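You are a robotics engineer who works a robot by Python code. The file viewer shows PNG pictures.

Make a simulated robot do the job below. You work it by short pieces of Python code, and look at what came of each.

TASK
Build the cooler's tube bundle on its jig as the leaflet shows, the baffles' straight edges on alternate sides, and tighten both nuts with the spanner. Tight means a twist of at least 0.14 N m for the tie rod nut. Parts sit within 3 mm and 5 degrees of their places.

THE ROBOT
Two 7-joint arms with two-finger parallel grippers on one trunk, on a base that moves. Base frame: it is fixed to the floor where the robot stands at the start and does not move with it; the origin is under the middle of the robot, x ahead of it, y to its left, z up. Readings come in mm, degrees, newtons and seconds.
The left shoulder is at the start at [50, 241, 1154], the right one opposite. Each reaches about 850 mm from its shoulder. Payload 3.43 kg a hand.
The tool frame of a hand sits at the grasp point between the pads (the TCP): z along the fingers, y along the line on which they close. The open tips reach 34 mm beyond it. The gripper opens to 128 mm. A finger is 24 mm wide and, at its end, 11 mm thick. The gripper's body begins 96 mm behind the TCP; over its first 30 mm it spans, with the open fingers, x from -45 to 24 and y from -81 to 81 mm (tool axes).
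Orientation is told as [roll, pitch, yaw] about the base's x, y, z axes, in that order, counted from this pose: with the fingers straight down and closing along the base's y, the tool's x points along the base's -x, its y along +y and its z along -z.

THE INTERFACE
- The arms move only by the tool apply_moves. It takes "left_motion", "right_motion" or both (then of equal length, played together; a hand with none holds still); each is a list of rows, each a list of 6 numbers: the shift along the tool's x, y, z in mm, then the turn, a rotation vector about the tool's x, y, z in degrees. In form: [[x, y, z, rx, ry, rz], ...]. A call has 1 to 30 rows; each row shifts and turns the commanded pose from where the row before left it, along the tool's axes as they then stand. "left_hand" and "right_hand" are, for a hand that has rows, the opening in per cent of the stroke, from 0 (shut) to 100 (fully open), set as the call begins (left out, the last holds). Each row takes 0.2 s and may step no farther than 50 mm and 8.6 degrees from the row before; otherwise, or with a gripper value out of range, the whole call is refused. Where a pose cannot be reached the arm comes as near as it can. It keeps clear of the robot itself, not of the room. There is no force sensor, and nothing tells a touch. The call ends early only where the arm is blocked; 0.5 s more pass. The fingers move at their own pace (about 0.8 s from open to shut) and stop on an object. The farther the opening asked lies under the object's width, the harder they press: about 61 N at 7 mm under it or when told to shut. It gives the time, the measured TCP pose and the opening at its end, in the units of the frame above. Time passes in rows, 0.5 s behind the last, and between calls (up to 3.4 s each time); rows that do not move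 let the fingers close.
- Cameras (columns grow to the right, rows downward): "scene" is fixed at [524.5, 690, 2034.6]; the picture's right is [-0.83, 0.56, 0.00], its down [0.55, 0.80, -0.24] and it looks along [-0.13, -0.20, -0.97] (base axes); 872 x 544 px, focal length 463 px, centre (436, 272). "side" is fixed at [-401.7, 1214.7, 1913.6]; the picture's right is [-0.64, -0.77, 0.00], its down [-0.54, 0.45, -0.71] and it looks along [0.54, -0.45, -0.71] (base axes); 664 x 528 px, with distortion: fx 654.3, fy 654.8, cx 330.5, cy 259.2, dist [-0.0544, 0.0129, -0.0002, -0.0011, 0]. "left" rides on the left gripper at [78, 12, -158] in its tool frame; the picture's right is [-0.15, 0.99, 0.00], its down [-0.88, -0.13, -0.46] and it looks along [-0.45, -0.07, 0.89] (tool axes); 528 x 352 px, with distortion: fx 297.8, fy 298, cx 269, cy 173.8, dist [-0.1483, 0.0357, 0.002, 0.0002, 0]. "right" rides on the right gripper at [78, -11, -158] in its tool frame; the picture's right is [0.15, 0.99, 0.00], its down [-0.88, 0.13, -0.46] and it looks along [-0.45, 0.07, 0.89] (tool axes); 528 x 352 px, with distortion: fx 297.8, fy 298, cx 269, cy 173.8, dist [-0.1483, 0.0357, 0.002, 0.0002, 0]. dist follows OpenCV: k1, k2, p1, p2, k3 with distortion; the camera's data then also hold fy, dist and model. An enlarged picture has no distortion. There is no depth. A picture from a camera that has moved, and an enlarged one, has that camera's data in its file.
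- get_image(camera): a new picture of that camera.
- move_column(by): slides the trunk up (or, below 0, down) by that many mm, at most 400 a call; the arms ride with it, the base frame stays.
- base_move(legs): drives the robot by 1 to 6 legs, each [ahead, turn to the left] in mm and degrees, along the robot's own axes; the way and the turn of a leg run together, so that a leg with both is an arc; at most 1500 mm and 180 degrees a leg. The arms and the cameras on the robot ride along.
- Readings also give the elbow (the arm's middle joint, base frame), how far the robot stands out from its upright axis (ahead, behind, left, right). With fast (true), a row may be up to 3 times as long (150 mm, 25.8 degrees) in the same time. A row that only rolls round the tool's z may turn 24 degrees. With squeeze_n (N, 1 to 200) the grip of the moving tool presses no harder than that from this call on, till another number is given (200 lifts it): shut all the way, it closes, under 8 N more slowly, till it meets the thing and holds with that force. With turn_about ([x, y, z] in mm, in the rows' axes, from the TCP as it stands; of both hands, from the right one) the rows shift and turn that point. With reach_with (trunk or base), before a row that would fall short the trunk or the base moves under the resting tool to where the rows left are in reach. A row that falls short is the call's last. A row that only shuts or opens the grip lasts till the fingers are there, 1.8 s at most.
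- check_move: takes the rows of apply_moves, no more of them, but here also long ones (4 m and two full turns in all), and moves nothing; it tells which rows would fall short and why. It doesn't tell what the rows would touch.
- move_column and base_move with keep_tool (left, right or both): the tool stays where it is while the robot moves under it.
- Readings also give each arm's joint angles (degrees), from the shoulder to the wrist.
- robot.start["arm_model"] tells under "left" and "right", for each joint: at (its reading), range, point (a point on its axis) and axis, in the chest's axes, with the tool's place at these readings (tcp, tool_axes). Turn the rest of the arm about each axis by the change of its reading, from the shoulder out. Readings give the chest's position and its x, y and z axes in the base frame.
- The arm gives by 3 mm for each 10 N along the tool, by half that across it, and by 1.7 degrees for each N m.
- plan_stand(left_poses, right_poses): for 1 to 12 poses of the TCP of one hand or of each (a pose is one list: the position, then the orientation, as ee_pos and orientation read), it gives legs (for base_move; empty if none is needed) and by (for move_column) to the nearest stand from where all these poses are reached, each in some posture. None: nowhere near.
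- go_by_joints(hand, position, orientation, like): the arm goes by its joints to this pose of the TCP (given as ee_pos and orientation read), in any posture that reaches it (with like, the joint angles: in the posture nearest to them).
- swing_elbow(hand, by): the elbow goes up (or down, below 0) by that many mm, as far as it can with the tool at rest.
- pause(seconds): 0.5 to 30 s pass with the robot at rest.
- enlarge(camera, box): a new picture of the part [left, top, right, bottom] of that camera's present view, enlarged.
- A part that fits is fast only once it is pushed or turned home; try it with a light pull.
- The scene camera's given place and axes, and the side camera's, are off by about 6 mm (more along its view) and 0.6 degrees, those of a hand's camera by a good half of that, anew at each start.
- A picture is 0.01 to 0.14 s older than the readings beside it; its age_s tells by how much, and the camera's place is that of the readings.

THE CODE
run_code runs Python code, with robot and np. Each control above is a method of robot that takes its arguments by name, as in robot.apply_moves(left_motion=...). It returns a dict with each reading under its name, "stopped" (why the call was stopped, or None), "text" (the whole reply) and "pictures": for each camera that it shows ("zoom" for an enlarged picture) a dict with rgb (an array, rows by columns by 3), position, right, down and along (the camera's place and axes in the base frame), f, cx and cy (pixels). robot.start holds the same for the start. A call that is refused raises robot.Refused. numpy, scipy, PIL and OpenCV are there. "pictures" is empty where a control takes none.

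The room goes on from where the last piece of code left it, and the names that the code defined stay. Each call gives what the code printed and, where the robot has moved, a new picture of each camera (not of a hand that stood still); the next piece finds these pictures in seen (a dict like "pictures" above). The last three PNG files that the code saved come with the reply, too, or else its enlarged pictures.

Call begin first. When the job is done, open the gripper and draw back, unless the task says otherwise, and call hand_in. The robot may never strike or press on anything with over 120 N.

Request:
begin()

```text
The code runs in /workdir/runs/start0.
time_s: 0.0
left_ee_pos: [335.1, 517.8, 1249.2]
left_orientation: [0.0, 0.0, 0.0]
left_opening: 128.2
left_joint angles: [1.4, 131.2, 11.9, 72.0, 128.1, -111.9, -6.4]
left_elbow: [67.8, 472.8, 1363.2]
right_ee_pos: [300.3, 53.6, 1227.7]
right_orientation: [0.0, 0.0, 0.1]
right_opening: 128.0
right_joint angles: [123.7, -1.3, -67.2, 78.9, -57.9, 114.3, -85.8]
right_elbow: [303.1, -217.2, 1333.1]
trunk travel left (down, up): [-325.0, 76.0]
robot x, y, heading: [0.2, 4.5, -0.3]
stands out: [380.0, 280.0, 599.0, 297.0]
chest position: [-0.5, -0.2, 1154.0]
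chest axes: [[1.0, 0.0, 0.0], [0.0, 1.0, 0.0], [0.0, 0.0, 1.0]]
at 0 s; pictures: scene, right, left, side
```

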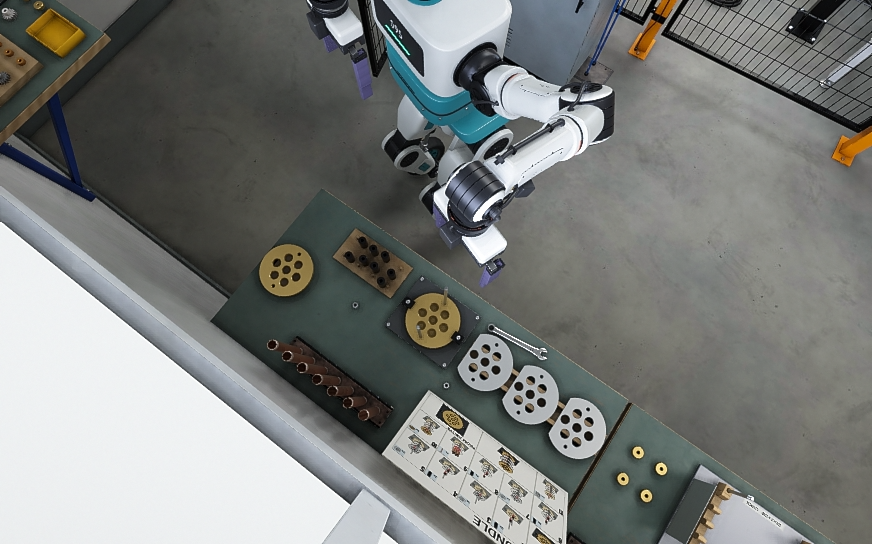

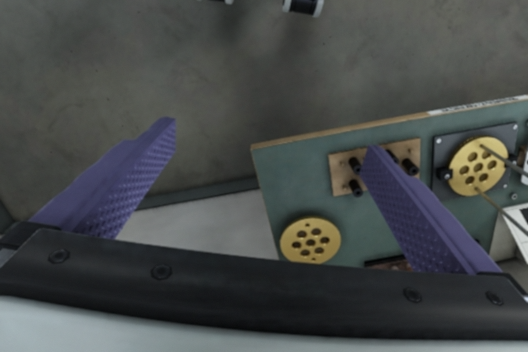

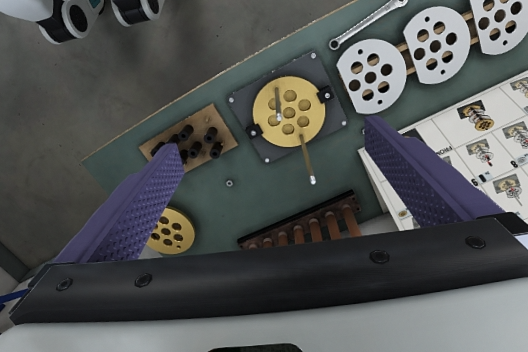

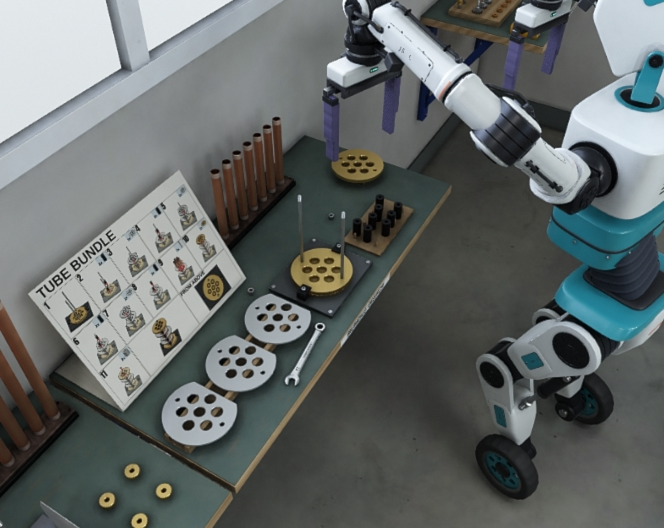

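```python
print(robot.start.keys())
print(robot.start['arm_model'])
r=robot.enlarge(camera='side',box=[20,160,260,420])
print(r['text'])
r=robot.enlarge(camera='scene',box=[375,380,580,544])
print(r['pictures']['zoom']['rgb'].shape)
r=robot.enlarge(camera='scene',box=[240,210,520,440])
```

```text
dict_keys(['stopped', 'text', 'time_s', 'left_ee_pos', 'left_orientation', 'left_opening', 'left_joint angles', 'left_elbow', 'right_ee_pos', 'right_orientation', 'right_opening', 'right_joint angles', 'right_elbow', 'trunk travel left (down, up)', 'robot x, y, heading', 'stands out', 'chest position', 'chest axes', 'pictures', 'arm_model'])
{'left': {'at': [1.35, 131.24, 11.89, 72.01, 128.05, -111.87, -6.37], 'range': [[-66.0, 170.0], [-23.0, 147.0], [-147.0, 147.0], [2.0, 144.0], [-164.0, 164.0], [-115.0, 115.0], [-172.0, 172.0]], 'point': [[50.0, 176.8, 0.0], [50.0, 241.2, 0.0], [48.6, 311.1, 61.3], [64.7, 471.5, 207.9], [146.9, 496.6, 255.1], [335.0, 517.6, 331.1], [335.0, 517.6, 276.1]], 'axis': [[0.0, -1.0, 0.0], [0.9997, 0.0, 0.0236], [0.0155, -0.7519, -0.659], [0.2233, 0.6451, -0.7308], [-0.9222, -0.1031, -0.3728], [0.1111, -0.9938, 0.0001], [-0.0004, 0.0, 1.0]], 'slides': [False, False, False, False, False, False, False], 'tcp': [335.1, 517.6, 95.1], 'tool_axes': [[-1.0, -0.0001, -0.0004], [-0.0001, 1.0, 0.0], [0.0004, 0.0, -1.0]]}, 'right': {'at': [123.74, -1.31, -67.25, 78.92, -57.85, 114.28, -85.77], 'range': [[-66.0, 170.0], [-23.0, 147.0], [-147.0, 147.0], [2.0, 144.0], [-164.0, 164.0], [-115.0, 115.0], [-172.0, 172.0]], 'point': [[50.0, -176.7, 0.0], [50.0, -241.1, 0.0], [127.3, -239.0, 51.6], [303.1, -215.6, 178.3], [313.7, -131.4, 227.5], [299.8, 54.0, 311.3], [299.8, 54.0, 256.3]], 'axis': [[0.0, -1.0, 0.0], [0.5554, 0.0, -0.8316], [0.8314, 0.0229, 0.5553], [-0.5048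, -0.3866, 0.7718], [-0.0682, 0.9092, 0.4108], [-0.9972, -0.0747, -0.0003], [0.0003, -0.0004, -1.0]], 'slides': [False, False, False, False, False, False, False], 'tcp': [299.9, 53.9, 75.3], 'tool_axes': [[-1.0, -0.0009, -0.0003], [-0.0009, 1.0, -0.0004], [0.0003, -0.0004, -1.0]]}}
1.99 times; it has an f, cx and cy of its own
(544, 872, 3)
at 0 s; pictures: 002_zoom.png, 003_zoom.png, 004_zoom.png
```

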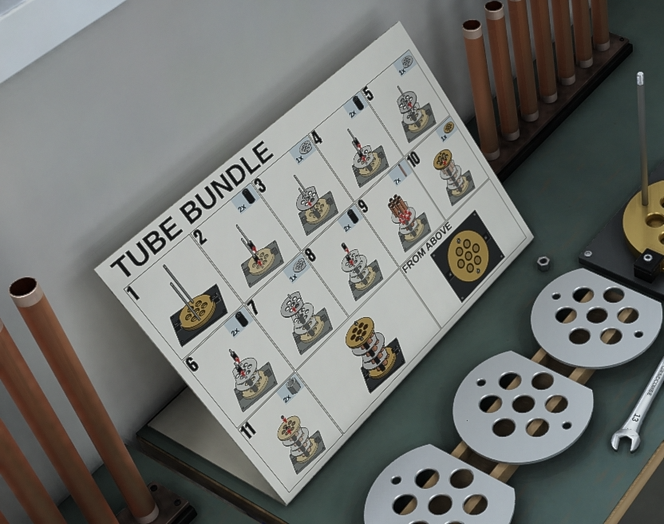

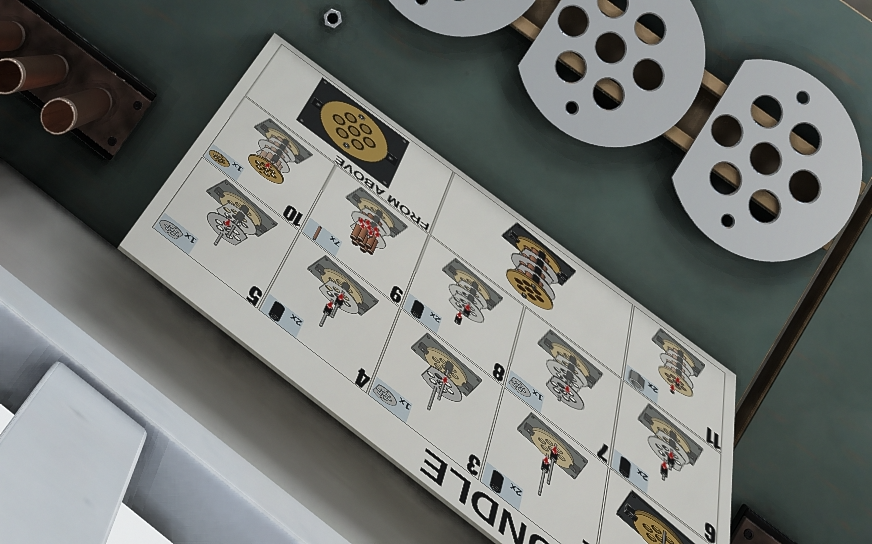

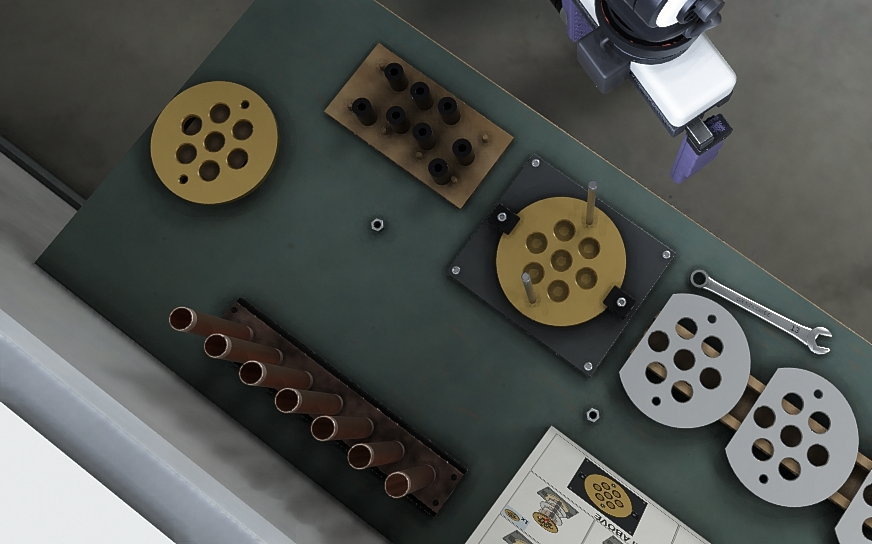

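```python
r=robot.enlarge(camera='side',box=[30,240,150,345])
r=robot.enlarge(camera='side',box=[120,175,245,290])
r=robot.enlarge(camera='side',box=[90,290,210,410])
```

```text
at 0 s; pictures: 005_zoom.png, 006_zoom.png, 007_zoom.png
```

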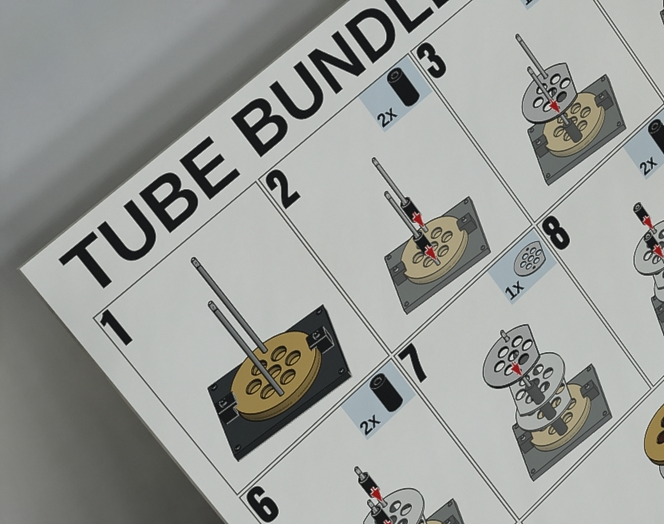

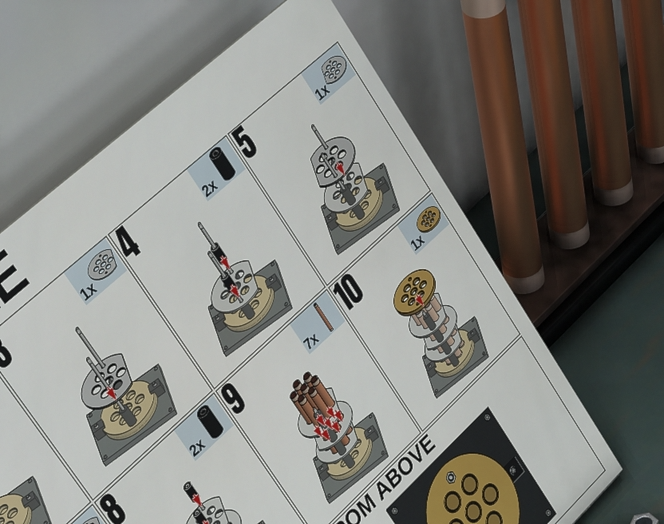

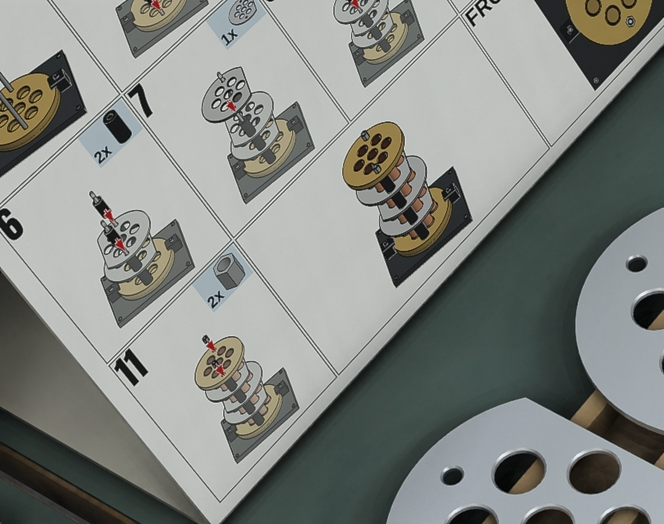

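```python
r=robot.enlarge(camera='side',box=[260,180,390,330])
r=robot.enlarge(camera='side',box=[320,130,430,265])
r=robot.enlarge(camera='side',box=[190,105,310,260])
print({k:v for k,v in r['pictures']['zoom'].items() if k!='rgb'})
for c in robot.start['pictures']:
    print(c,{k:v for k,v in robot.start['pictures'][c].items() if k!='rgb'})
```

```text
{'position': array([-401.7, 1214.7, 1913.6]), 'right': array([-0.6408, -0.7677,  0.    ]), 'down': array([-0.542 ,  0.4525, -0.7081]), 'along': array([ 0.5436, -0.4538, -0.7061]), 'f': 2200.3, 'cx': 603.6, 'cy': 520.6, 'age_s': 0.095}
scene {'position': array([ 524.5,  690. , 2034.6]), 'right': array([-0.8267,  0.5626,  0.    ]), 'down': array([ 0.5462,  0.8026, -0.2398]), 'along': array([-0.1349, -0.1982, -0.9708]), 'f': 462.8, 'cx': 436.0, 'cy': 272.0, 'age_s': 0.067}
right {'position': array([ 220.6,   42.3, 1387.4]), 'right': array([-1.472e-01,  9.891e-01,  5.000e-04]), 'down': array([0.8805, 0.1308, 0.4557]), 'along': array([ 0.4506,  0.0676, -0.8902]), 'f': 297.8, 'cx': 269.0, 'cy': 173.8, 'fy': 298.0, 'dist': array([-0.1483,  0.0357,  0.002 ,  0.0002,  0.    ]), 'model': 'radial', 'age_s': 0.036}
left {'position': array([ 258. ,  530.4, 1406.7]), 'right': array([ 1.472e-01,  9.891e-01, -8.000e-04]), 'down': array([ 0.8801, -0.1306,  0.4565]), 'along': array([ 0.4513, -0.0679, -0.8898]), 'f': 297.8, 'cx': 269.0, 'cy': 173.8, 'fy': 298.0, 'dist': array([-0.1483,  0.0357,  0.002 ,  0.0002,  0.    ]), 'model': 'radial', 'age_s': 0.029}
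side {'position': array([-401.7, 1214.7, 1913.6]), 'right': array([-0.6408, -0.7677,  0.    ]), 'down': array([-0.542 ,  0.4525, -0.7081]), 'along': array([ 0.5436, -0.4538, -0.7061]), 'f': 654.3, 'cx': 330.5, 'cy': 259.2, 'fy': 654.8, 'dist': array([-0.0544,  0.0129, -0.0002, -0.0011,  0.    ]), 'model': 'radial', 'age_s': 0.095}
at 0 s; pictures: 008_zoom.png, 009_zoom.png, 010_zoom.png
```

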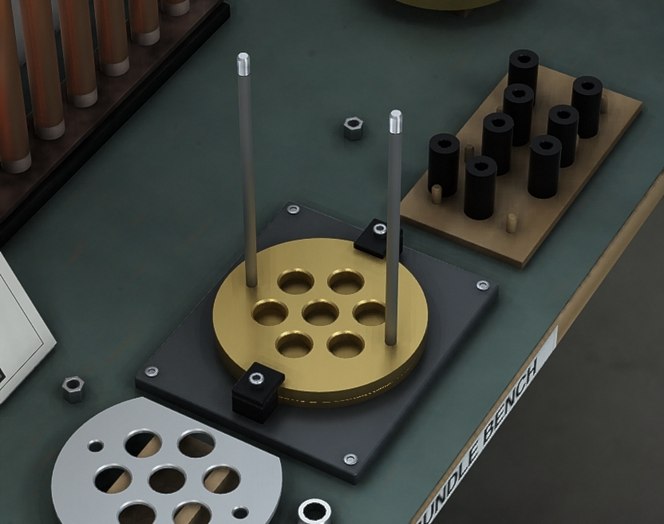

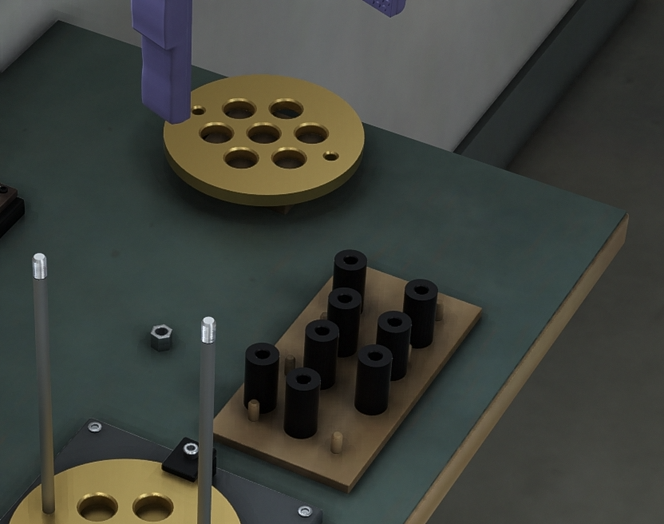

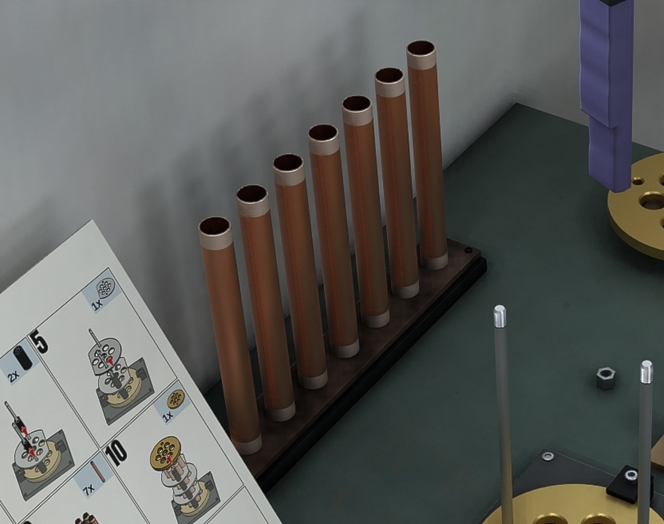

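```python
import cv2, math, os, pickle
from PIL import Image
from scipy.spatial.transform import Rotation as Rot
from scipy.optimize import least_squares
np.set_printoptions(precision=2,suppress=True,linewidth=160)
def camR(p): return np.array([p['right'],p['down'],p['along']],float)
def ray(p,u,v):
    fx=p['f']; fy=p.get('fy',fx)
    if p.get('dist') is not None:
        K=np.array([[fx,0,p['cx']],[0,fy,p['cy']],[0,0,1.]])
        x,y=cv2.undistortPointsIter(np.array([[[u,v]]],float),K,np.array(p['dist'],float),None,None,(3,50,1e-9))[0,0]
    else: x=(u-p['cx'])/fx; y=(v-p['cy'])/fy
    d=camR(p).T@np.array([x,y,1.]); return np.array(p['position'],float),d/np.linalg.norm(d)
def proj(p,X):
    X=np.atleast_2d(np.array(X,float)); c=(X-np.array(p['position']))@camR(p).T
    x=c[:,0]/c[:,2]; y=c[:,1]/c[:,2]
    if p.get('dist') is not None:
        k1,k2,p1,p2,k3=p['dist']; r2=x*x+y*y; g=1+k1*r2+k2*r2*r2+k3*r2**3
        x,y=x*g+2*p1*x*y+p2*(r2+2*x*x), y*g+p1*(r2+2*y*y)+2*p2*x*y
    return np.stack([x*p['f']+p['cx'],y*p.get('fy',p['f'])+p['cy']],1)
def onz(p,u,v,z):
    o,d=ray(p,u,v); return o+d*(z-o[2])/d[2]
def tri(obs):
    A=np.zeros((3,3));b=np.zeros(3);rs=[]
    for p,u,v in obs:
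        o,d=ray(p,u,v); M=np.eye(3)-np.outer(d,d); A+=M;b+=M@o; rs.append((o,M))
    X=np.linalg.solve(A,b); return X,[float(np.linalg.norm(M@(X-o))) for o,M in rs]
def zoom(cam,box): return robot.enlarge(camera=cam,box=[int(b) for b in box])['pictures']['zoom']
def save(a,name): Image.fromarray(a if isinstance(a,np.ndarray) else a['rgb']).save(name)
zs1=zoom('side',[260,180,390,330]); zc1=zoom('scene',[380,270,490,380])
zc2=zoom('scene',[450,310,610,465]); 
zs2=zoom('side',[150,280,340,460])
```

```text
at 0 s; pictures: 012_zoom.png, 013_zoom.png, 014_zoom.png
```

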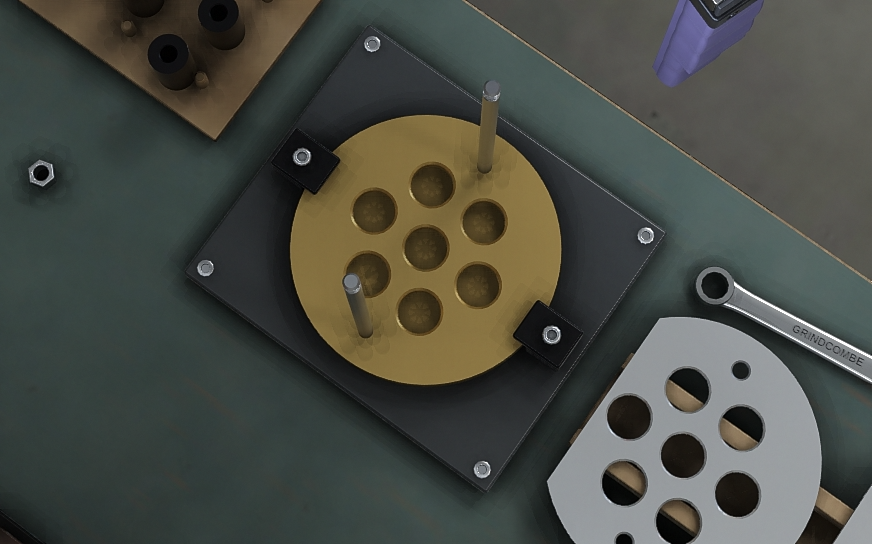

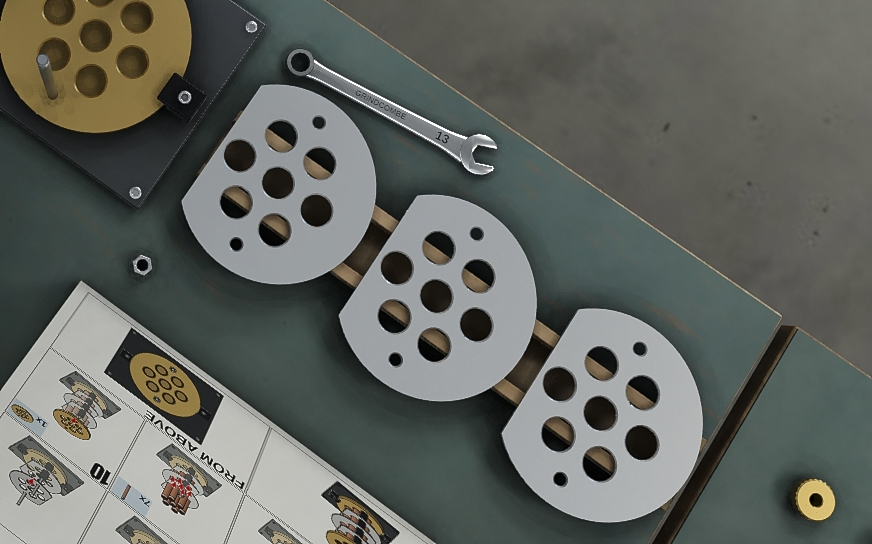

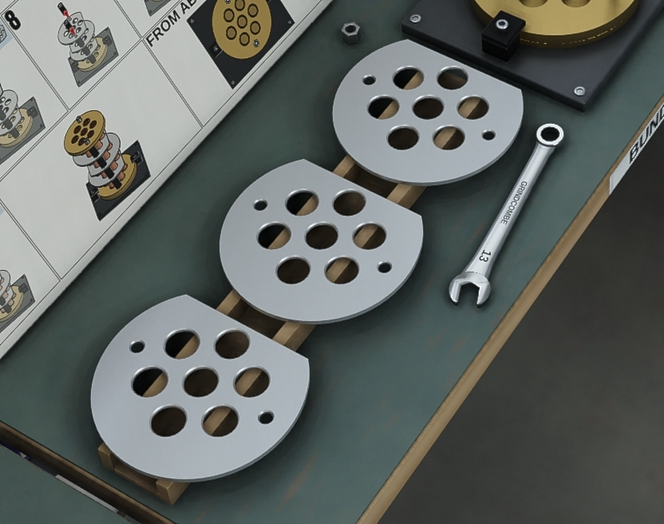

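```python
pts={'rodA_top':((491,90),(396,114)),'rodB_top':((351,283),(243,57)),'rodA_base':((485,169),(391,342)),'rodB_base':((366,334),(252,284)),
'centre':((426,247),(320,312)),'scr1':((372,44),(483,286)),'scr2':((646,236),(351,459)),'scr3':((482,469),(152,371)),'scr4':((205,268),(293,209)),
'nut1':((41,173),(353,123)),'ring':((714,285),(315,510)),'baf1c':((683,455),(167,479))}
P={}
for k,(a,b) in pts.items():
    X,e=tri([(zc1,*a),(zs1,*b)]); P[k]=X; print(k,X,np.round(e,1))
pts={'b1c':((278,183),(428,107)),'b2c':((436,296),(322,236)),'b3c':((600,412),(201,381)),'b1h1':((319,122),(488,134)),'b1h2':((236,244),(369,79)),'nut2':((142,264),(351,28)),'ring':((300,62),(550,133)),'jaw':((478,155),(470,285))}
for k,(a,b) in pts.items():
    X,e=tri([(zc2,*a),(zs2,*b)]); P[k]=X; print(k,X,np.round(e,1))
zc3=zoom('scene',[250,220,420,320]); zs3=zoom('side',[320,130,430,265]); zc4=zoom('scene',[255,325,405,435])
```

```text
rodA_top [ 383.99  524.24 1009.3 ] [0.6 0.6]
rodB_top [ 486.01  561.76 1009.12] [0.5 0.5]
rodA_base [383.91 525.79 809.97] [1.2 1.2]
rodB_base [486.56 563.19 809.6 ] [1.5 1.5]
centre [434.76 543.92 810.75] [0.2 0.2]
scr1 [394.7  431.15 793.85] [0.1 0.1]
scr2 [331.12 604.05 796.77] [0.8 0.8]
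scr3 [475.24 656.33 796.41] [0.8 0.8]
scr4 [539.14 483.82 794.39] [0.3 0.3]
nut1 [585.42 388.9  791.92] [0.1 0.1]
ring [315.63 646.42 793.18] [0.7 0.7]
baf1c [384.31 710.32 809.47] [0.7 0.7]
b1c [384.44 710.5  809.92] [0.9 0.9]
b2c [336.4  840.82 810.24] [1.2 1.2]
b3c [288.21 970.91 812.39] [0.9 0.9]
b1h1 [333.35 691.75 811.03] [0.4 0.4]
b1h2 [435.71 728.93 810.59] [0.9 0.9]
nut2 [500.57 702.04 795.49] [0.8 0.8]
ring [315.71 646.63 793.31] [0.6 0.6]
jaw [245.35 778.42 792.67] [1.4 1.4]
at 0 s; pictures: 015_zoom.png, 016_zoom.png, 017_zoom.png
```

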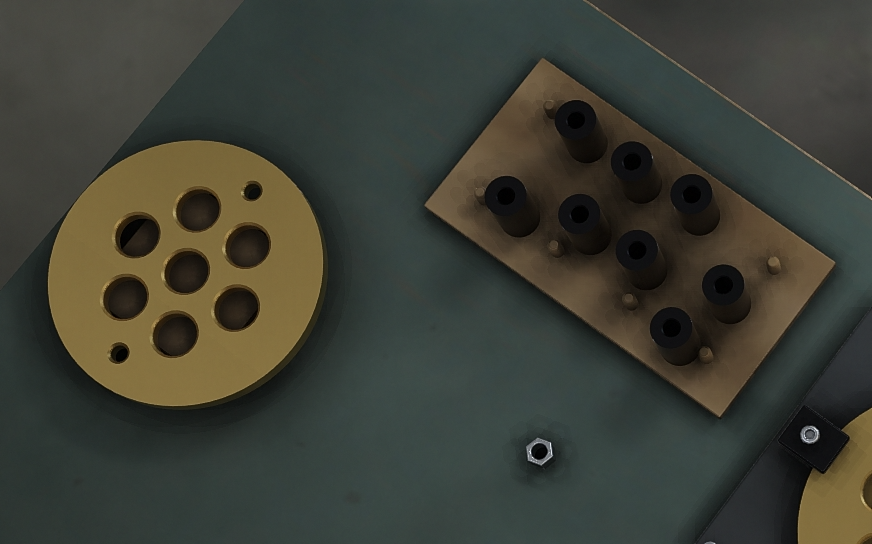

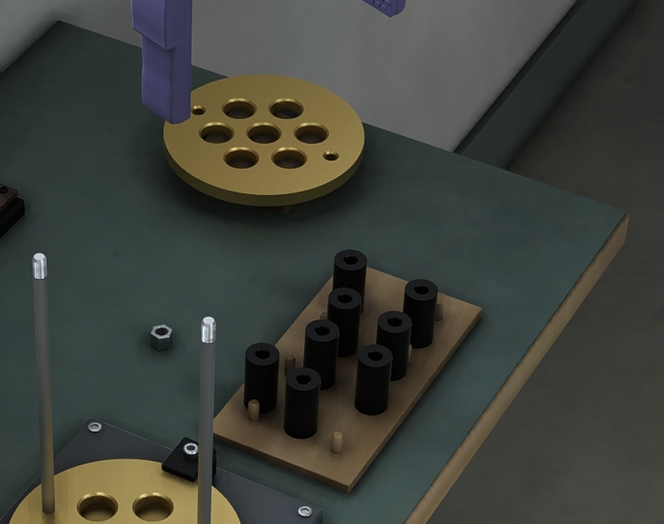

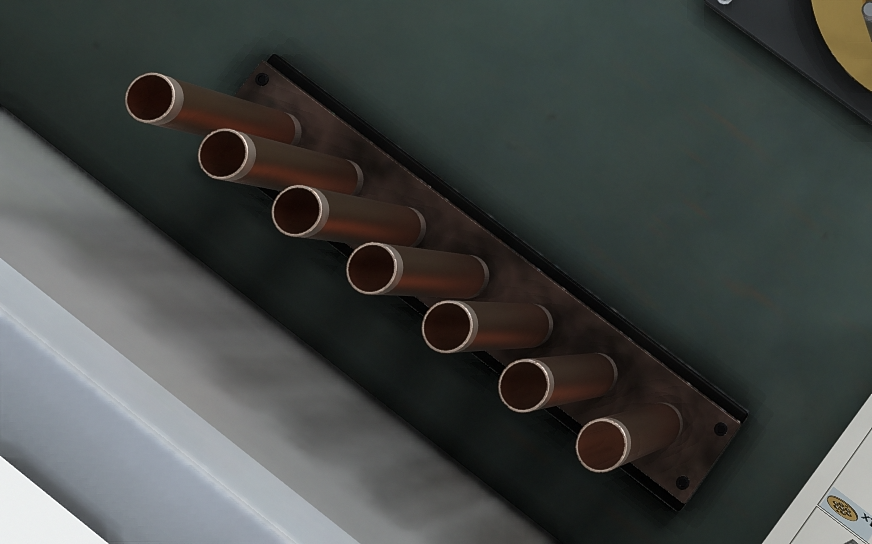

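```python
sc=robot.start['pictures']['scene']; sd=robot.start['pictures']['side']
for n,(u,v) in {'cab corner':(566,88),'cab corner2':(505,60),'cab3':(610,20),'mop':(598,73),'post':(640,50),'fence':(378,76),'wheel R':(415,168),'wheelL':(440,205)}.items(): print(n,onz(sc,u,v,0))
for n,(u,v) in {'bench corner':(323,189),'bench back':(211,320),'bench l':(628,401)}.items():
    X=onz(sc,u,v,785); print(n,X,X[0]*.939+X[1]*.344,-X[0]*.344+X[1]*.939)
print('wheel',onz(sd,507,490,0),onz(sd,590,420,0))
z=zoom('scene',[340,0,700,225])
zs4=zoom('side',[190,105,310,260])
pts={'top':((187,271),(264,133)),'th1':((253,190),(330,156)),'th2':((119,353),(199,111)),'s1':((576,119),(421,290)),'s2':((632,160),(394,322)),'s3':((692,193),(374,356)),'s4':((723,285),(302,379)),'s5':((671,327),(262,354)),'s6':((637,249),(322,331)),'s7':((579,213),(344,299)),'s8':((506,195),(350,260))}
for k,(a,b) in pts.items():
    X,e=tri([(zc3,*a),(zs3,*b)]); P[k]=X; print(k,X,np.round(e,1))
pts={'t1':((150,97),(421,47)),'t2':((223,154),(389,75)),'t3':((297,210),(357,103)),'t4':((371,268),(323,132)),'t5':((447,326),(288,162)),'t6':((524,385),(252,193)),'t7':((601,445),(214,226))}
for k,(a,b) in pts.items():
    X,e=tri([(zc4,*a),(zs4,*b)]); P[k]=X; print(k,X,np.round(e,1))
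```

```text
cab corner [-833.38 -144.94    0.  ]
cab corner2 [-676.85 -449.01    0.  ]
cab3 [-1274.98  -335.99     0.  ]
mop [-1021.09  -122.2      0.  ]
post [-1285.52  -106.96     0.  ]
fence [ -90.19 -734.56    0.  ]
wheel R [  36.04 -206.66    0.  ]
wheelL [43.89 17.23  0.  ]
bench corner [482.74  44.17 785.  ] 468.4889799478433 -124.58409256377357
bench back [930.71 202.45 785.  ] 943.5822868556679 -130.0661783539393
bench l [ 132.36 1001.81  785.  ] 468.91002318965843 895.1652254361849
wheel [-51.5  212.35   0.  ] [ -73.58 -194.7     0.  ]
top [688.3  205.59 810.2 ] [0.2 0.2]
th1 [636.93 187.34 810.81] [0.9 0.9]
th2 [740.29 223.35 808.7 ] [0.1 0.1]
s1 [473.32 257.54 829.76] [0.7 0.7]
s2 [460.98 293.77 830.16] [0.8 0.8]
s3 [444.6  327.11 830.69] [0.8 0.8]
s4 [458.01 377.89 830.72] [0.4 0.4]
s5 [492.53 381.42 830.42] [0.3 0.3]
s6 [484.73 336.05 829.96] [0.5 0.5]
s7 [499.6  302.36 829.25] [0.8 0.8]
s8 [526.16 272.44 829.81] [0.7 0.7]
t1 [ 773.83  411.71 1001.35] [0.2 0.2]
t2 [ 759.39  451.83 1001.03] [0.3 0.3]
t3 [ 744.29  491.49 1001.62] [0.5 0.5]
t4 [ 729.9   531.4  1001.92] [0.6 0.6]
t5 [ 714.95  571.42 1002.59] [0.6 0.6]
t6 [ 699.97  611.41 1003.29] [0.7 0.7]
t7 [ 685.71  651.39 1002.85] [0.6 0.6]
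at 0 s; pictures: 018_zoom.png, 019_zoom.png
```

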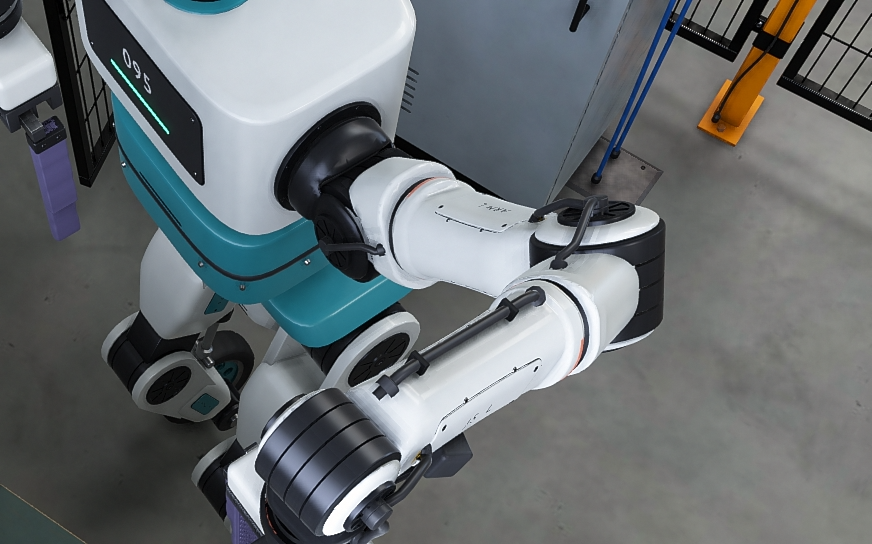

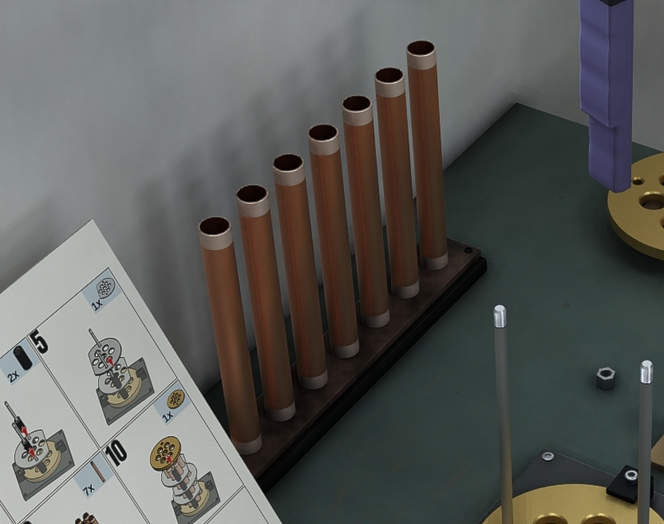

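```python
r=robot.base_move(legs=[[0,85.7],[362,0],[0,-65.6]])
print(r['text'])
```

```text
time_s: 8.9
left_ee_pos: [177.4, 965.7, 1248.5]
left_orientation: [0.1, -0.1, 19.4]
left_opening: 128.2
left_joint angles: [1.3, 131.2, 12.0, 71.9, 127.9, -111.9, -6.4]
left_elbow: [-60.7, 831.3, 1361.1]
right_ee_pos: [296.7, 515.1, 1228.5]
right_orientation: [0.0, 0.0, 19.4]
right_opening: 128.0
right_joint angles: [123.7, -1.4, -67.3, 78.9, -57.9, 114.3, -85.8]
right_elbow: [388.6, 259.3, 1332.6]
trunk travel left (down, up): [-325.0, 76.0]
robot x, y, heading: [29.6, 367.7, 19.1]
stands out: [380.0, 280.0, 600.0, 297.0]
chest position: [31.8, 365.6, 1154.0]
chest axes: [[0.9442, 0.3295, 0.0001], [-0.3295, 0.9442, -0.0004], [-0.0002, 0.0003, 1.0]]
at 9 s; pictures: scene, right, left, side
```

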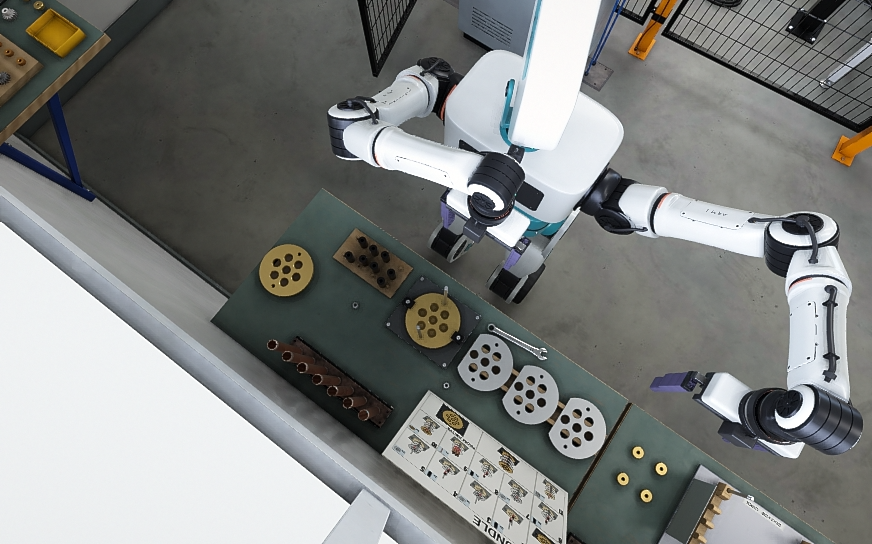

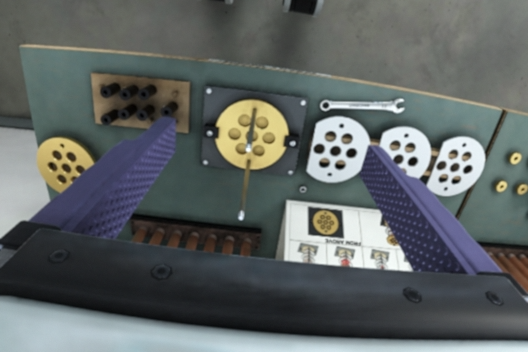

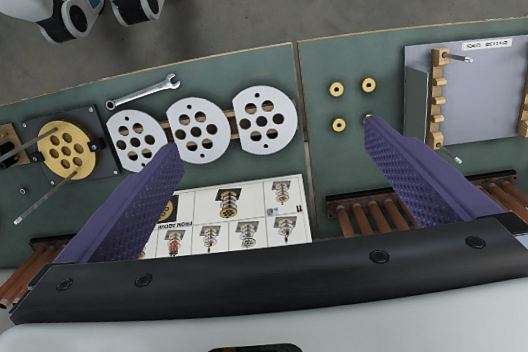

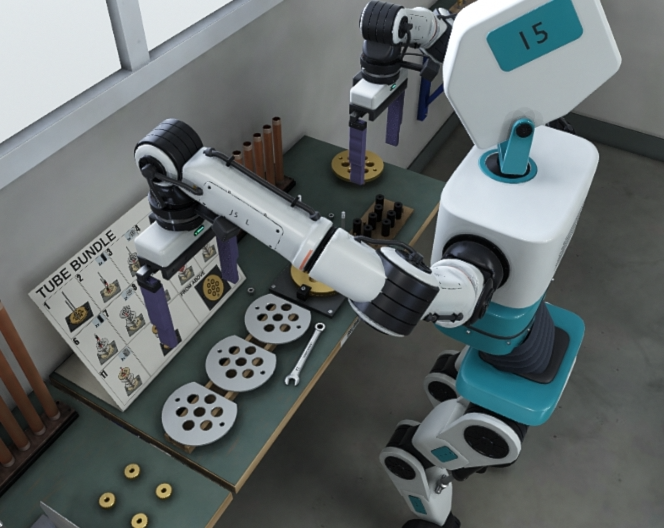

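```python
TH=np.radians(20.1)
B=Rot.from_euler('z',TH).as_matrix()   # bench -> base
def b2w(p): return B@np.array(p,float)
def w2b(p): return B.T@np.array(p,float)
R0=np.diag([-1.,1,-1])
def o2R(o): return Rot.from_euler('xyz',o,degrees=True).as_matrix()@R0
def R2o(R): return Rot.from_matrix(R@R0).as_euler('xyz',degrees=True)
def Rb(yaw=0,pitch=0,roll=0):
    # tool rotation in bench frame; pitch>0 => fingers lean forward (along heading)
    return Rot.from_euler('z',yaw,degrees=True).as_matrix()@Rot.from_euler('y',-pitch,degrees=True).as_matrix()@Rot.from_euler('x',roll,degrees=True).as_matrix()@R0
last=r
def meas(h,r=None):
    r=r or last
    return w2b(r[h+'_ee_pos']),B.T@o2R(r[h+'_orientation'])
def bp(p):
    q=dict(p)
    for k in ('position','right','down','along'): q[k]=w2b(p[k])
    return q
for k in P: print(k,w2b(P[k]))
for i in range(3):
    r=robot.pause(seconds=0.5); print(r['left_ee_pos'],r['left_orientation'],r['right_ee_pos'],r['right_orientation'],r['chest position'])
    for h in ('left','right'):
        g=robot.get_image(camera=h); p=g['pictures'][h]
        t,R=meas(h,r); q=bp(p); print(h,R.T@(q['position']-t),(camR(q)@R).round(4).tolist())
print(g.keys())
```

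```text
rodA_top [ 540.76  360.35 1009.3 ]
rodB_top [ 649.46  360.53 1009.12]
rodA_base [541.22 361.84 809.97]
rodB_base [650.47 361.67 809.6 ]
centre [595.21 361.39 810.75]
scr1 [518.83 269.25 793.85]
scr2 [518.54 453.46 796.77]
scr3 [671.85 453.03 796.41]
scr4 [672.57 269.07 794.39]
nut1 [683.42 164.03 791.92]
ring [518.7  498.75 793.31]
baf1c [605.01 534.99 809.47]
b1c [605.2  535.11 809.92]
b2c [604.87 674.   810.24]
b3c [604.32 812.73 812.39]
b1h1 [550.78 535.06 811.03]
b1h2 [659.68 534.8  810.59]
nut2 [711.35 487.25 795.49]
jaw [497.92 646.69 792.67]
top [717.03 -43.47 810.2 ]
th1 [662.51 -42.96 810.81]
th2 [771.96 -44.66 808.7 ]
s1 [532.99  79.19 829.76]
s2 [533.86 117.46 830.16]
s3 [529.93 154.4  830.69]
s4 [559.98 197.47 830.72]
s5 [593.61 188.92 830.42]
s6 [570.69 149.   829.96]
s7 [573.08 112.25 829.25]
s8 [587.74  75.02 829.81]
t1 [ 868.19  120.7  1001.35]
t2 [ 868.41  163.34 1001.03]
t3 [ 867.86  205.77 1001.62]
t4 [ 868.07  248.19 1001.92]
t5 [ 867.78  290.92 1002.59]
t6 [ 867.46  333.62 1003.29]
t7 [ 867.8   376.07 1002.85]
[177.9, 965.3, 1248.7] [0.0, 0.1, 19.2] [297.0, 514.7, 1228.6] [0.0, 0.0, 19.4] [32.0, 365.3, 1154.0]
left [  79.64   11.12 -158.86] [[-0.1453, 0.9895, 0.0008], [-0.8793, -0.1288, -0.4584], [-0.4535, -0.0674, 0.8887]]
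right [  78.97  -11.1  -158.4 ] [[0.1439, 0.9896, -0.0001], [-0.8807, 0.1279, -0.4561], [-0.4514, 0.0657, 0.8899]]
[178.2, 965.5, 1248.3] [0.0, 0.1, 19.2] [297.0, 514.7, 1228.5] [0.0, 0.0, 19.4] [32.1, 365.3, 1154.1]
left [  79.92   10.9  -159.26] [[-0.1454, 0.9894, 0.0007], [-0.8794, -0.1289, -0.4584], [-0.4535, -0.0673, 0.8887]]
right [  78.97  -11.1  -158.4 ] [[0.1438, 0.9897, -0.0002], [-0.8807, 0.1279, -0.456], [-0.4513, 0.0657, 0.89]]
[178.2, 965.5, 1248.3] [0.0, 0.1, 19.2] [297.1, 514.7, 1228.5] [0.0, 0.0, 19.4] [32.1, 365.3, 1154.1]
left [  79.92   10.9  -159.26] [[-0.1454, 0.9894, 0.0006], [-0.8794, -0.1289, -0.4583], [-0.4534, -0.0672, 0.8888]]
right [  78.97  -11.1  -158.4 ] [[0.1438, 0.9897, -0.0002], [-0.8808, 0.1279, -0.4559], [-0.4512, 0.0658, 0.89]]
dict_keys(['stopped', 'text', 'taken', 'pictures'])
at 10 s; pictures: scene, side
```

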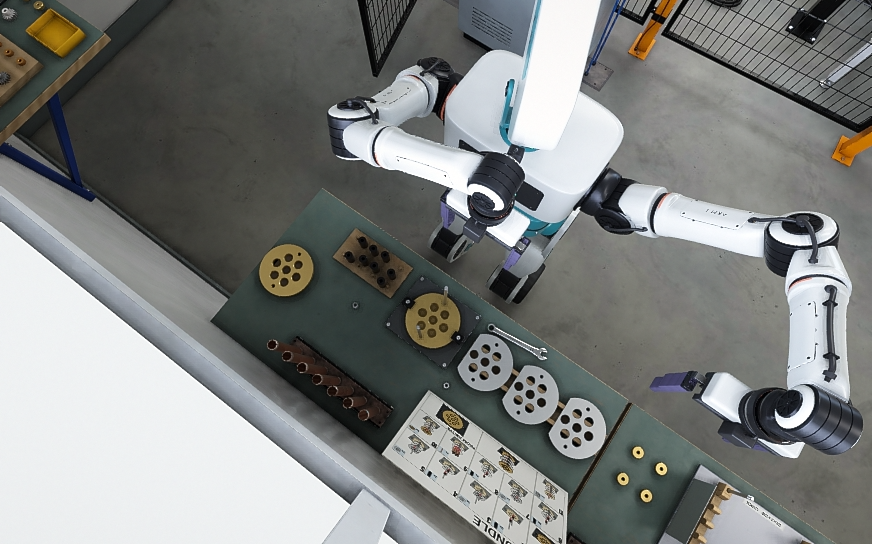

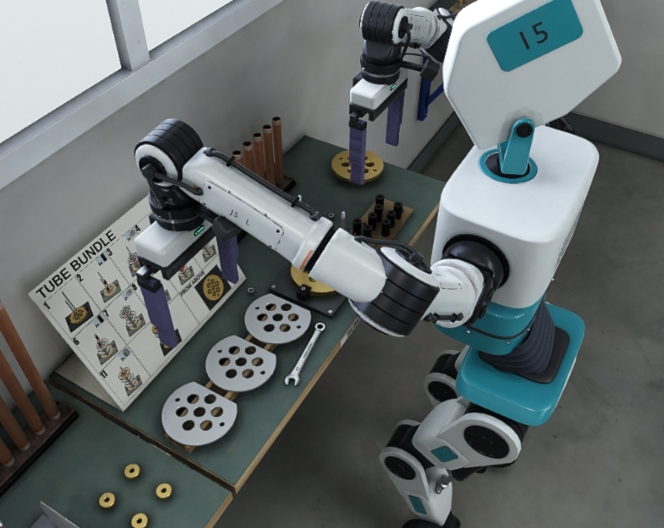

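```python
last=r
CMD={h:meas(h) for h in ('left','right')}
LOG=[]
def mkrows(p0,Ra,p1,Rz_,step=40,ang=7,n=None,ease=False):
    rv=Rot.from_matrix(Ra.T@Rz_).as_rotvec()
    d=np.array(p1,float)-p0
    if n is None: n=max(1,int(np.ceil(max(np.linalg.norm(d)/step,np.degrees(np.linalg.norm(rv))/ang))))
    fr=np.ones(n)/n
    if ease and n>=3:
        w=np.array([0.5]+[1]*(n-1)+[0.5]); fr=w/w.sum()
    rows=[];R=Ra.copy()
    for f in fr:
        rows.append([float(x) for x in np.r_[R.T@d*f,np.degrees(rv)*f]]); R=R@Rot.from_rotvec(rv*f).as_matrix()
    return rows
def integ(p,R,rows):
    p=p.copy();R=R.copy()
    for w in rows:
        p=p+R@np.array(w[:3]); R=R@Rot.from_rotvec(np.radians(w[3:])).as_matrix()
    return p,R
def err(h):
    t,R=meas(h); return t-CMD[h][0],np.degrees(Rot.from_matrix(R@CMD[h][1].T).as_rotvec())
def rep(h):
    t,R=meas(h); e,a=err(h)
    print(h,'cmd',CMD[h][0].round(1),'err',e.round(1),a.round(1),'open',last[h+'_opening'],'q',np.round(last[h+'_joint angles']).astype(int).tolist(),'chest z',last['chest position'][2],last['stopped'] or '')
def play(h,rows,hand=None,quiet=False,**kw):
    global last
    for i in range(0,len(rows),30):
        ch=rows[i:i+30]; a={h+'_motion':ch}
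        if hand is not None: a[h+'_hand']=hand
        last=robot.apply_moves(**a,**kw)
        CMD[h]=integ(*CMD[h],ch); LOG.append((h,CMD[h],meas(h),last[h+'_joint angles']))
        if last['stopped']:
            rep(h); print(last['text'][:400]); CMD[h]=meas(h); raise RuntimeError('stopped: '+str(last['stopped']))
    if not quiet: rep(h)
    return last
def go(h,p=None,R=None,hand=None,step=40,ang=7,n=None,quiet=False,**kw):
    p=CMD[h][0] if p is None else np.array(p,float); R=CMD[h][1] if R is None else R
    return play(h,mkrows(*CMD[h],p,R,step,ang,n,ease=n is None),hand,quiet,**kw)
def path(h,wps,hand=None,step=40,ang=7,quiet=False,**kw):
    rows=[];p,R=CMD[h]
    for q,S in wps:
        q=p if q is None else np.array(q,float); S=R if S is None else S
        rows+=mkrows(p,R,q,S,step,ang,ease=True); p,R=q,S
    return play(h,rows,hand,quiet,**kw)
def rel(h,d,**kw): return go(h,CMD[h][0]+np.array(d,float),**kw)
def chk(h,wps):
    rows=[];p,R=CMD[h]
    for q,S in wps:
        q=p if q is None else np.array(q,float); S=R if S is None else S
        rows+=mkrows(p,R,q,S,n=1); p,R=q,S
    t=robot.check_move(**{h+'_motion':rows})['text']; print(t); return t
def grip(h,mm,**kw): return play(h,[[0]*6],hand=float(np.clip(mm/128*100,0,100)),**kw)
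def sync(h): CMD[h]=meas(h)
def shot(cam,box=None):
    p=zoom(cam,box) if box is not None else robot.get_image(camera=cam)['pictures'][cam]
    p=bp(p); p['cam']=cam
    if cam in CMD: p['tool']=meas(cam); p['cmd']=CMD[cam]
    return p
chk('left',[([560,600,1080],Rb()),([560,600,950],Rb())])
chk('right',[([520,130,1100],Rb()),([540,130,900],Rb())])
go('right',[500,100,1130],Rb())
go('left',[560,620,1000],Rb())
```

```text
every row is in reach
every row is in reach
right cmd [ 500.  100. 1130.] err [ 0.7 -0.5  0.3] [ 0.   0.1 -0.1] open 128.0 q [123, 53, -87, 114, -59, 108, -115] chest z 1153.8 
left cmd [ 560.  620. 1000.] err [-2.8 -2.3 -1. ] [ 0.  -0.1  0.3] open 128.2 q [-28, 135, 26, 115, 123, -67, 40] chest z 1153.7
at 15 s; pictures: scene, right, left, side
```

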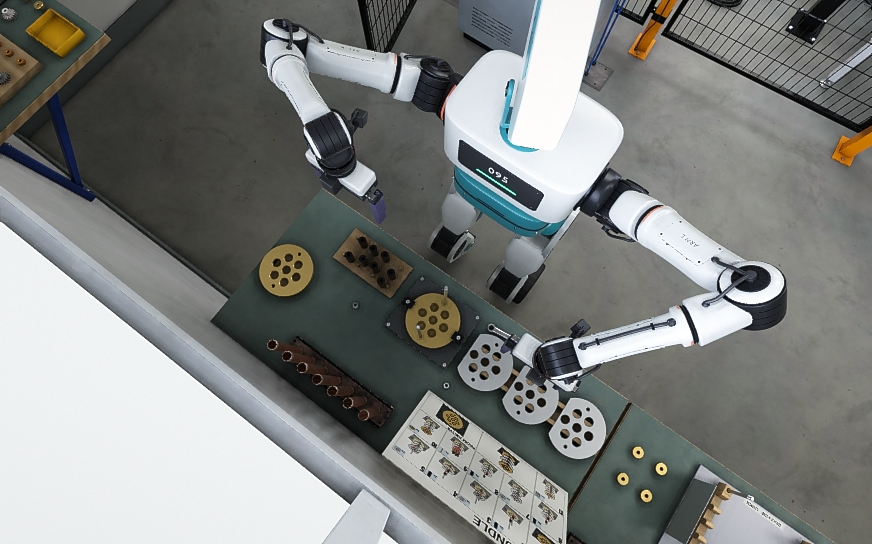

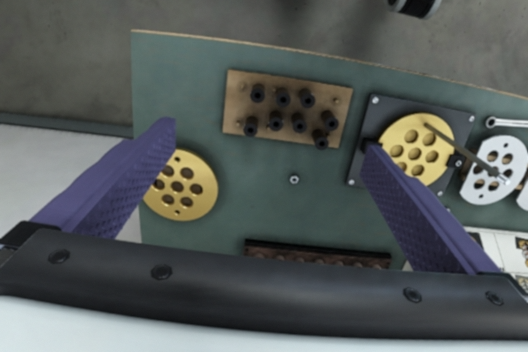

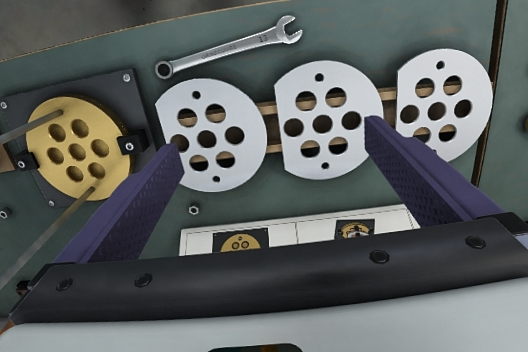

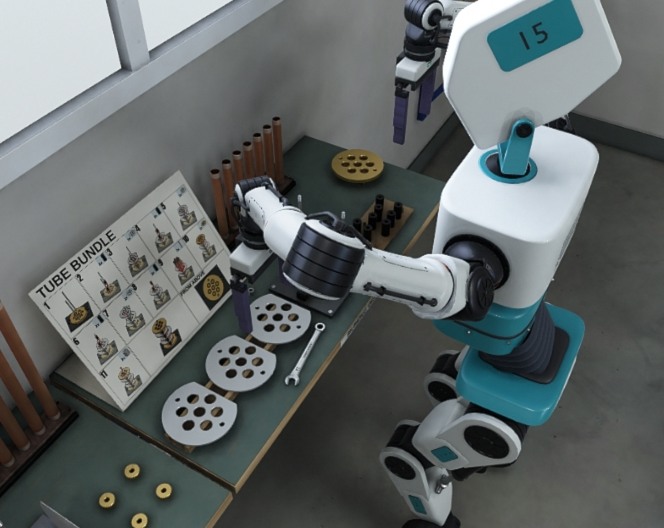

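```python
a=shot('left',[140,60,290,200]); b=shot('left',[255,50,405,190]); c=shot('right',[215,55,365,195])
print(a['rgb'].shape,a['f'])
```

```text
(354, 528, 3) 717.5
at 15 s; pictures: 037_zoom.png, 038_zoom.png, 039_zoom.png
```

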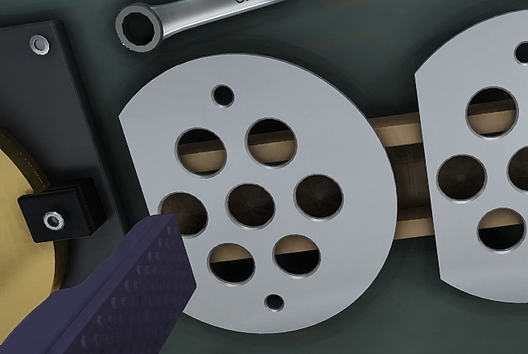

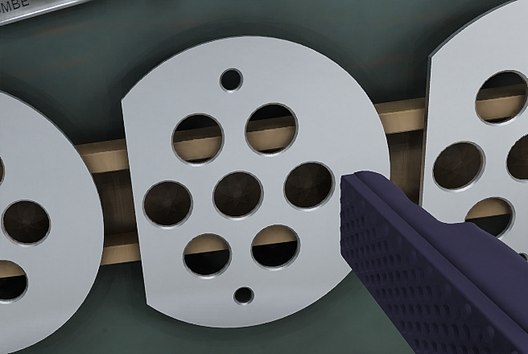

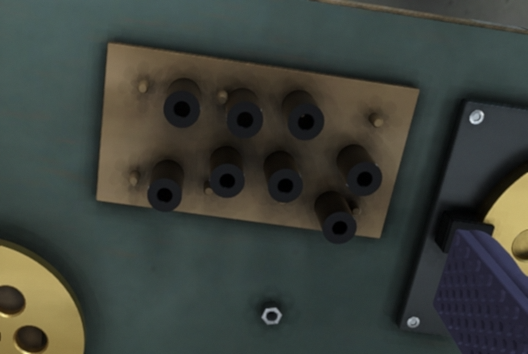

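```python
VL=[]
poses=[([590,620,960],Rb(0)),([570,600,930],Rb(-40)),([580,610,960],Rb(-85)),([590,680,930],Rb(-60,15)),([560,660,930],Rb(0,25)),([570,640,950],Rb(40,10)),([590,650,960],Rb(80,0)),([600,600,900],Rb(30,0,0)),([600,680,900],Rb(0,-10)),([560,560,1000],Rb(-20,20)),([560,620,1020],Rb(0,0))]
for p_,R_ in poses:
    go('left',p_,R_)
    s=shot('left'); s2=shot('left',[120,10,420,210]); VL.append((s,s2))
m=np.vstack([np.hstack([VL[i*3+j][1]['rgb'][:352] if i*3+j<len(VL) else np.zeros((352,528,3),np.uint8) for j in range(3)]) for i in range(4)])
save(m,'m.png')
```

```text
left cmd [590. 620. 960.] err [-2.  -0.8 -2. ] [-0.   0.   0.2] open 128.2 q [-39, 136, 29, 110, 119, -63, 40] chest z 1155.5 
left cmd [570. 600. 930.] err [-0.8  0.7  0.7] [ 0.  -0.1 -0.3] open 128.2 q [-44, 134, 33, 115, 112, -62, 8] chest z 1155.5 
left cmd [580. 610. 960.] err [-0.2  0.2  0.4] [-0.3 -0.1 -0.2] open 128.2 q [-44, 130, 39, 112, 112, -70, -40] chest z 1155.5 
left cmd [590. 680. 930.] err [-0.6 -0.9  0.8] [-0.1  0.  -0.1] open 128.2 q [-40, 109, 32, 109, 109, -64, -33] chest z 1155.5 
left cmd [560. 660. 930.] err [-1.3 -0.7  0.5] [-0.   0.  -0.1] open 128.2 q [-33, 98, 27, 136, 70, -66, 57] chest z 1155.5 
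left cmd [570. 640. 950.] err [-0.4 -0.7  1.6] [-0.1 -0.1 -0. ] open 128.2 q [-42, 124, 38, 122, 96, -70, 95] chest z 1156.3 
left cmd [590. 650. 960.] err [-0.2 -1.3  0.1] [-0.1  0.   0.2] open 128.2 q [-44, 125, 38, 108, 111, -72, 119] chest z 1154.8 
left cmd [600. 600. 900.] err [ 1.3 -1.9 -0.4] [ 0.1  0.2 -0.2] open 128.2 q [-57, 132, 44, 107, 106, -65, 78] chest z 1154.4 
left cmd [600. 680. 900.] err [ 0.7  0.5 -0.1] [-0.3 -0.1 -0.2] open 128.2 q [-57, 129, 39, 94, 115, -74, 28] chest z 1152.7 
left cmd [ 560.  560. 1000.] err [-1.9 -1.7  1. ] [ 0.1 -0.3 -0. ] open 128.2 q [-34, 120, 43, 133, 97, -62, 46] chest z 1152.7 
left cmd [ 560.  620. 1020.] err [-1.8  0.1 -0.8] [-0.3 -0.2 -0.1] open 128.2 q [-36, 125, 42, 114, 116, -80, 45] chest z 1154.2
at 35 s; pictures: scene, left, side, m.png
```

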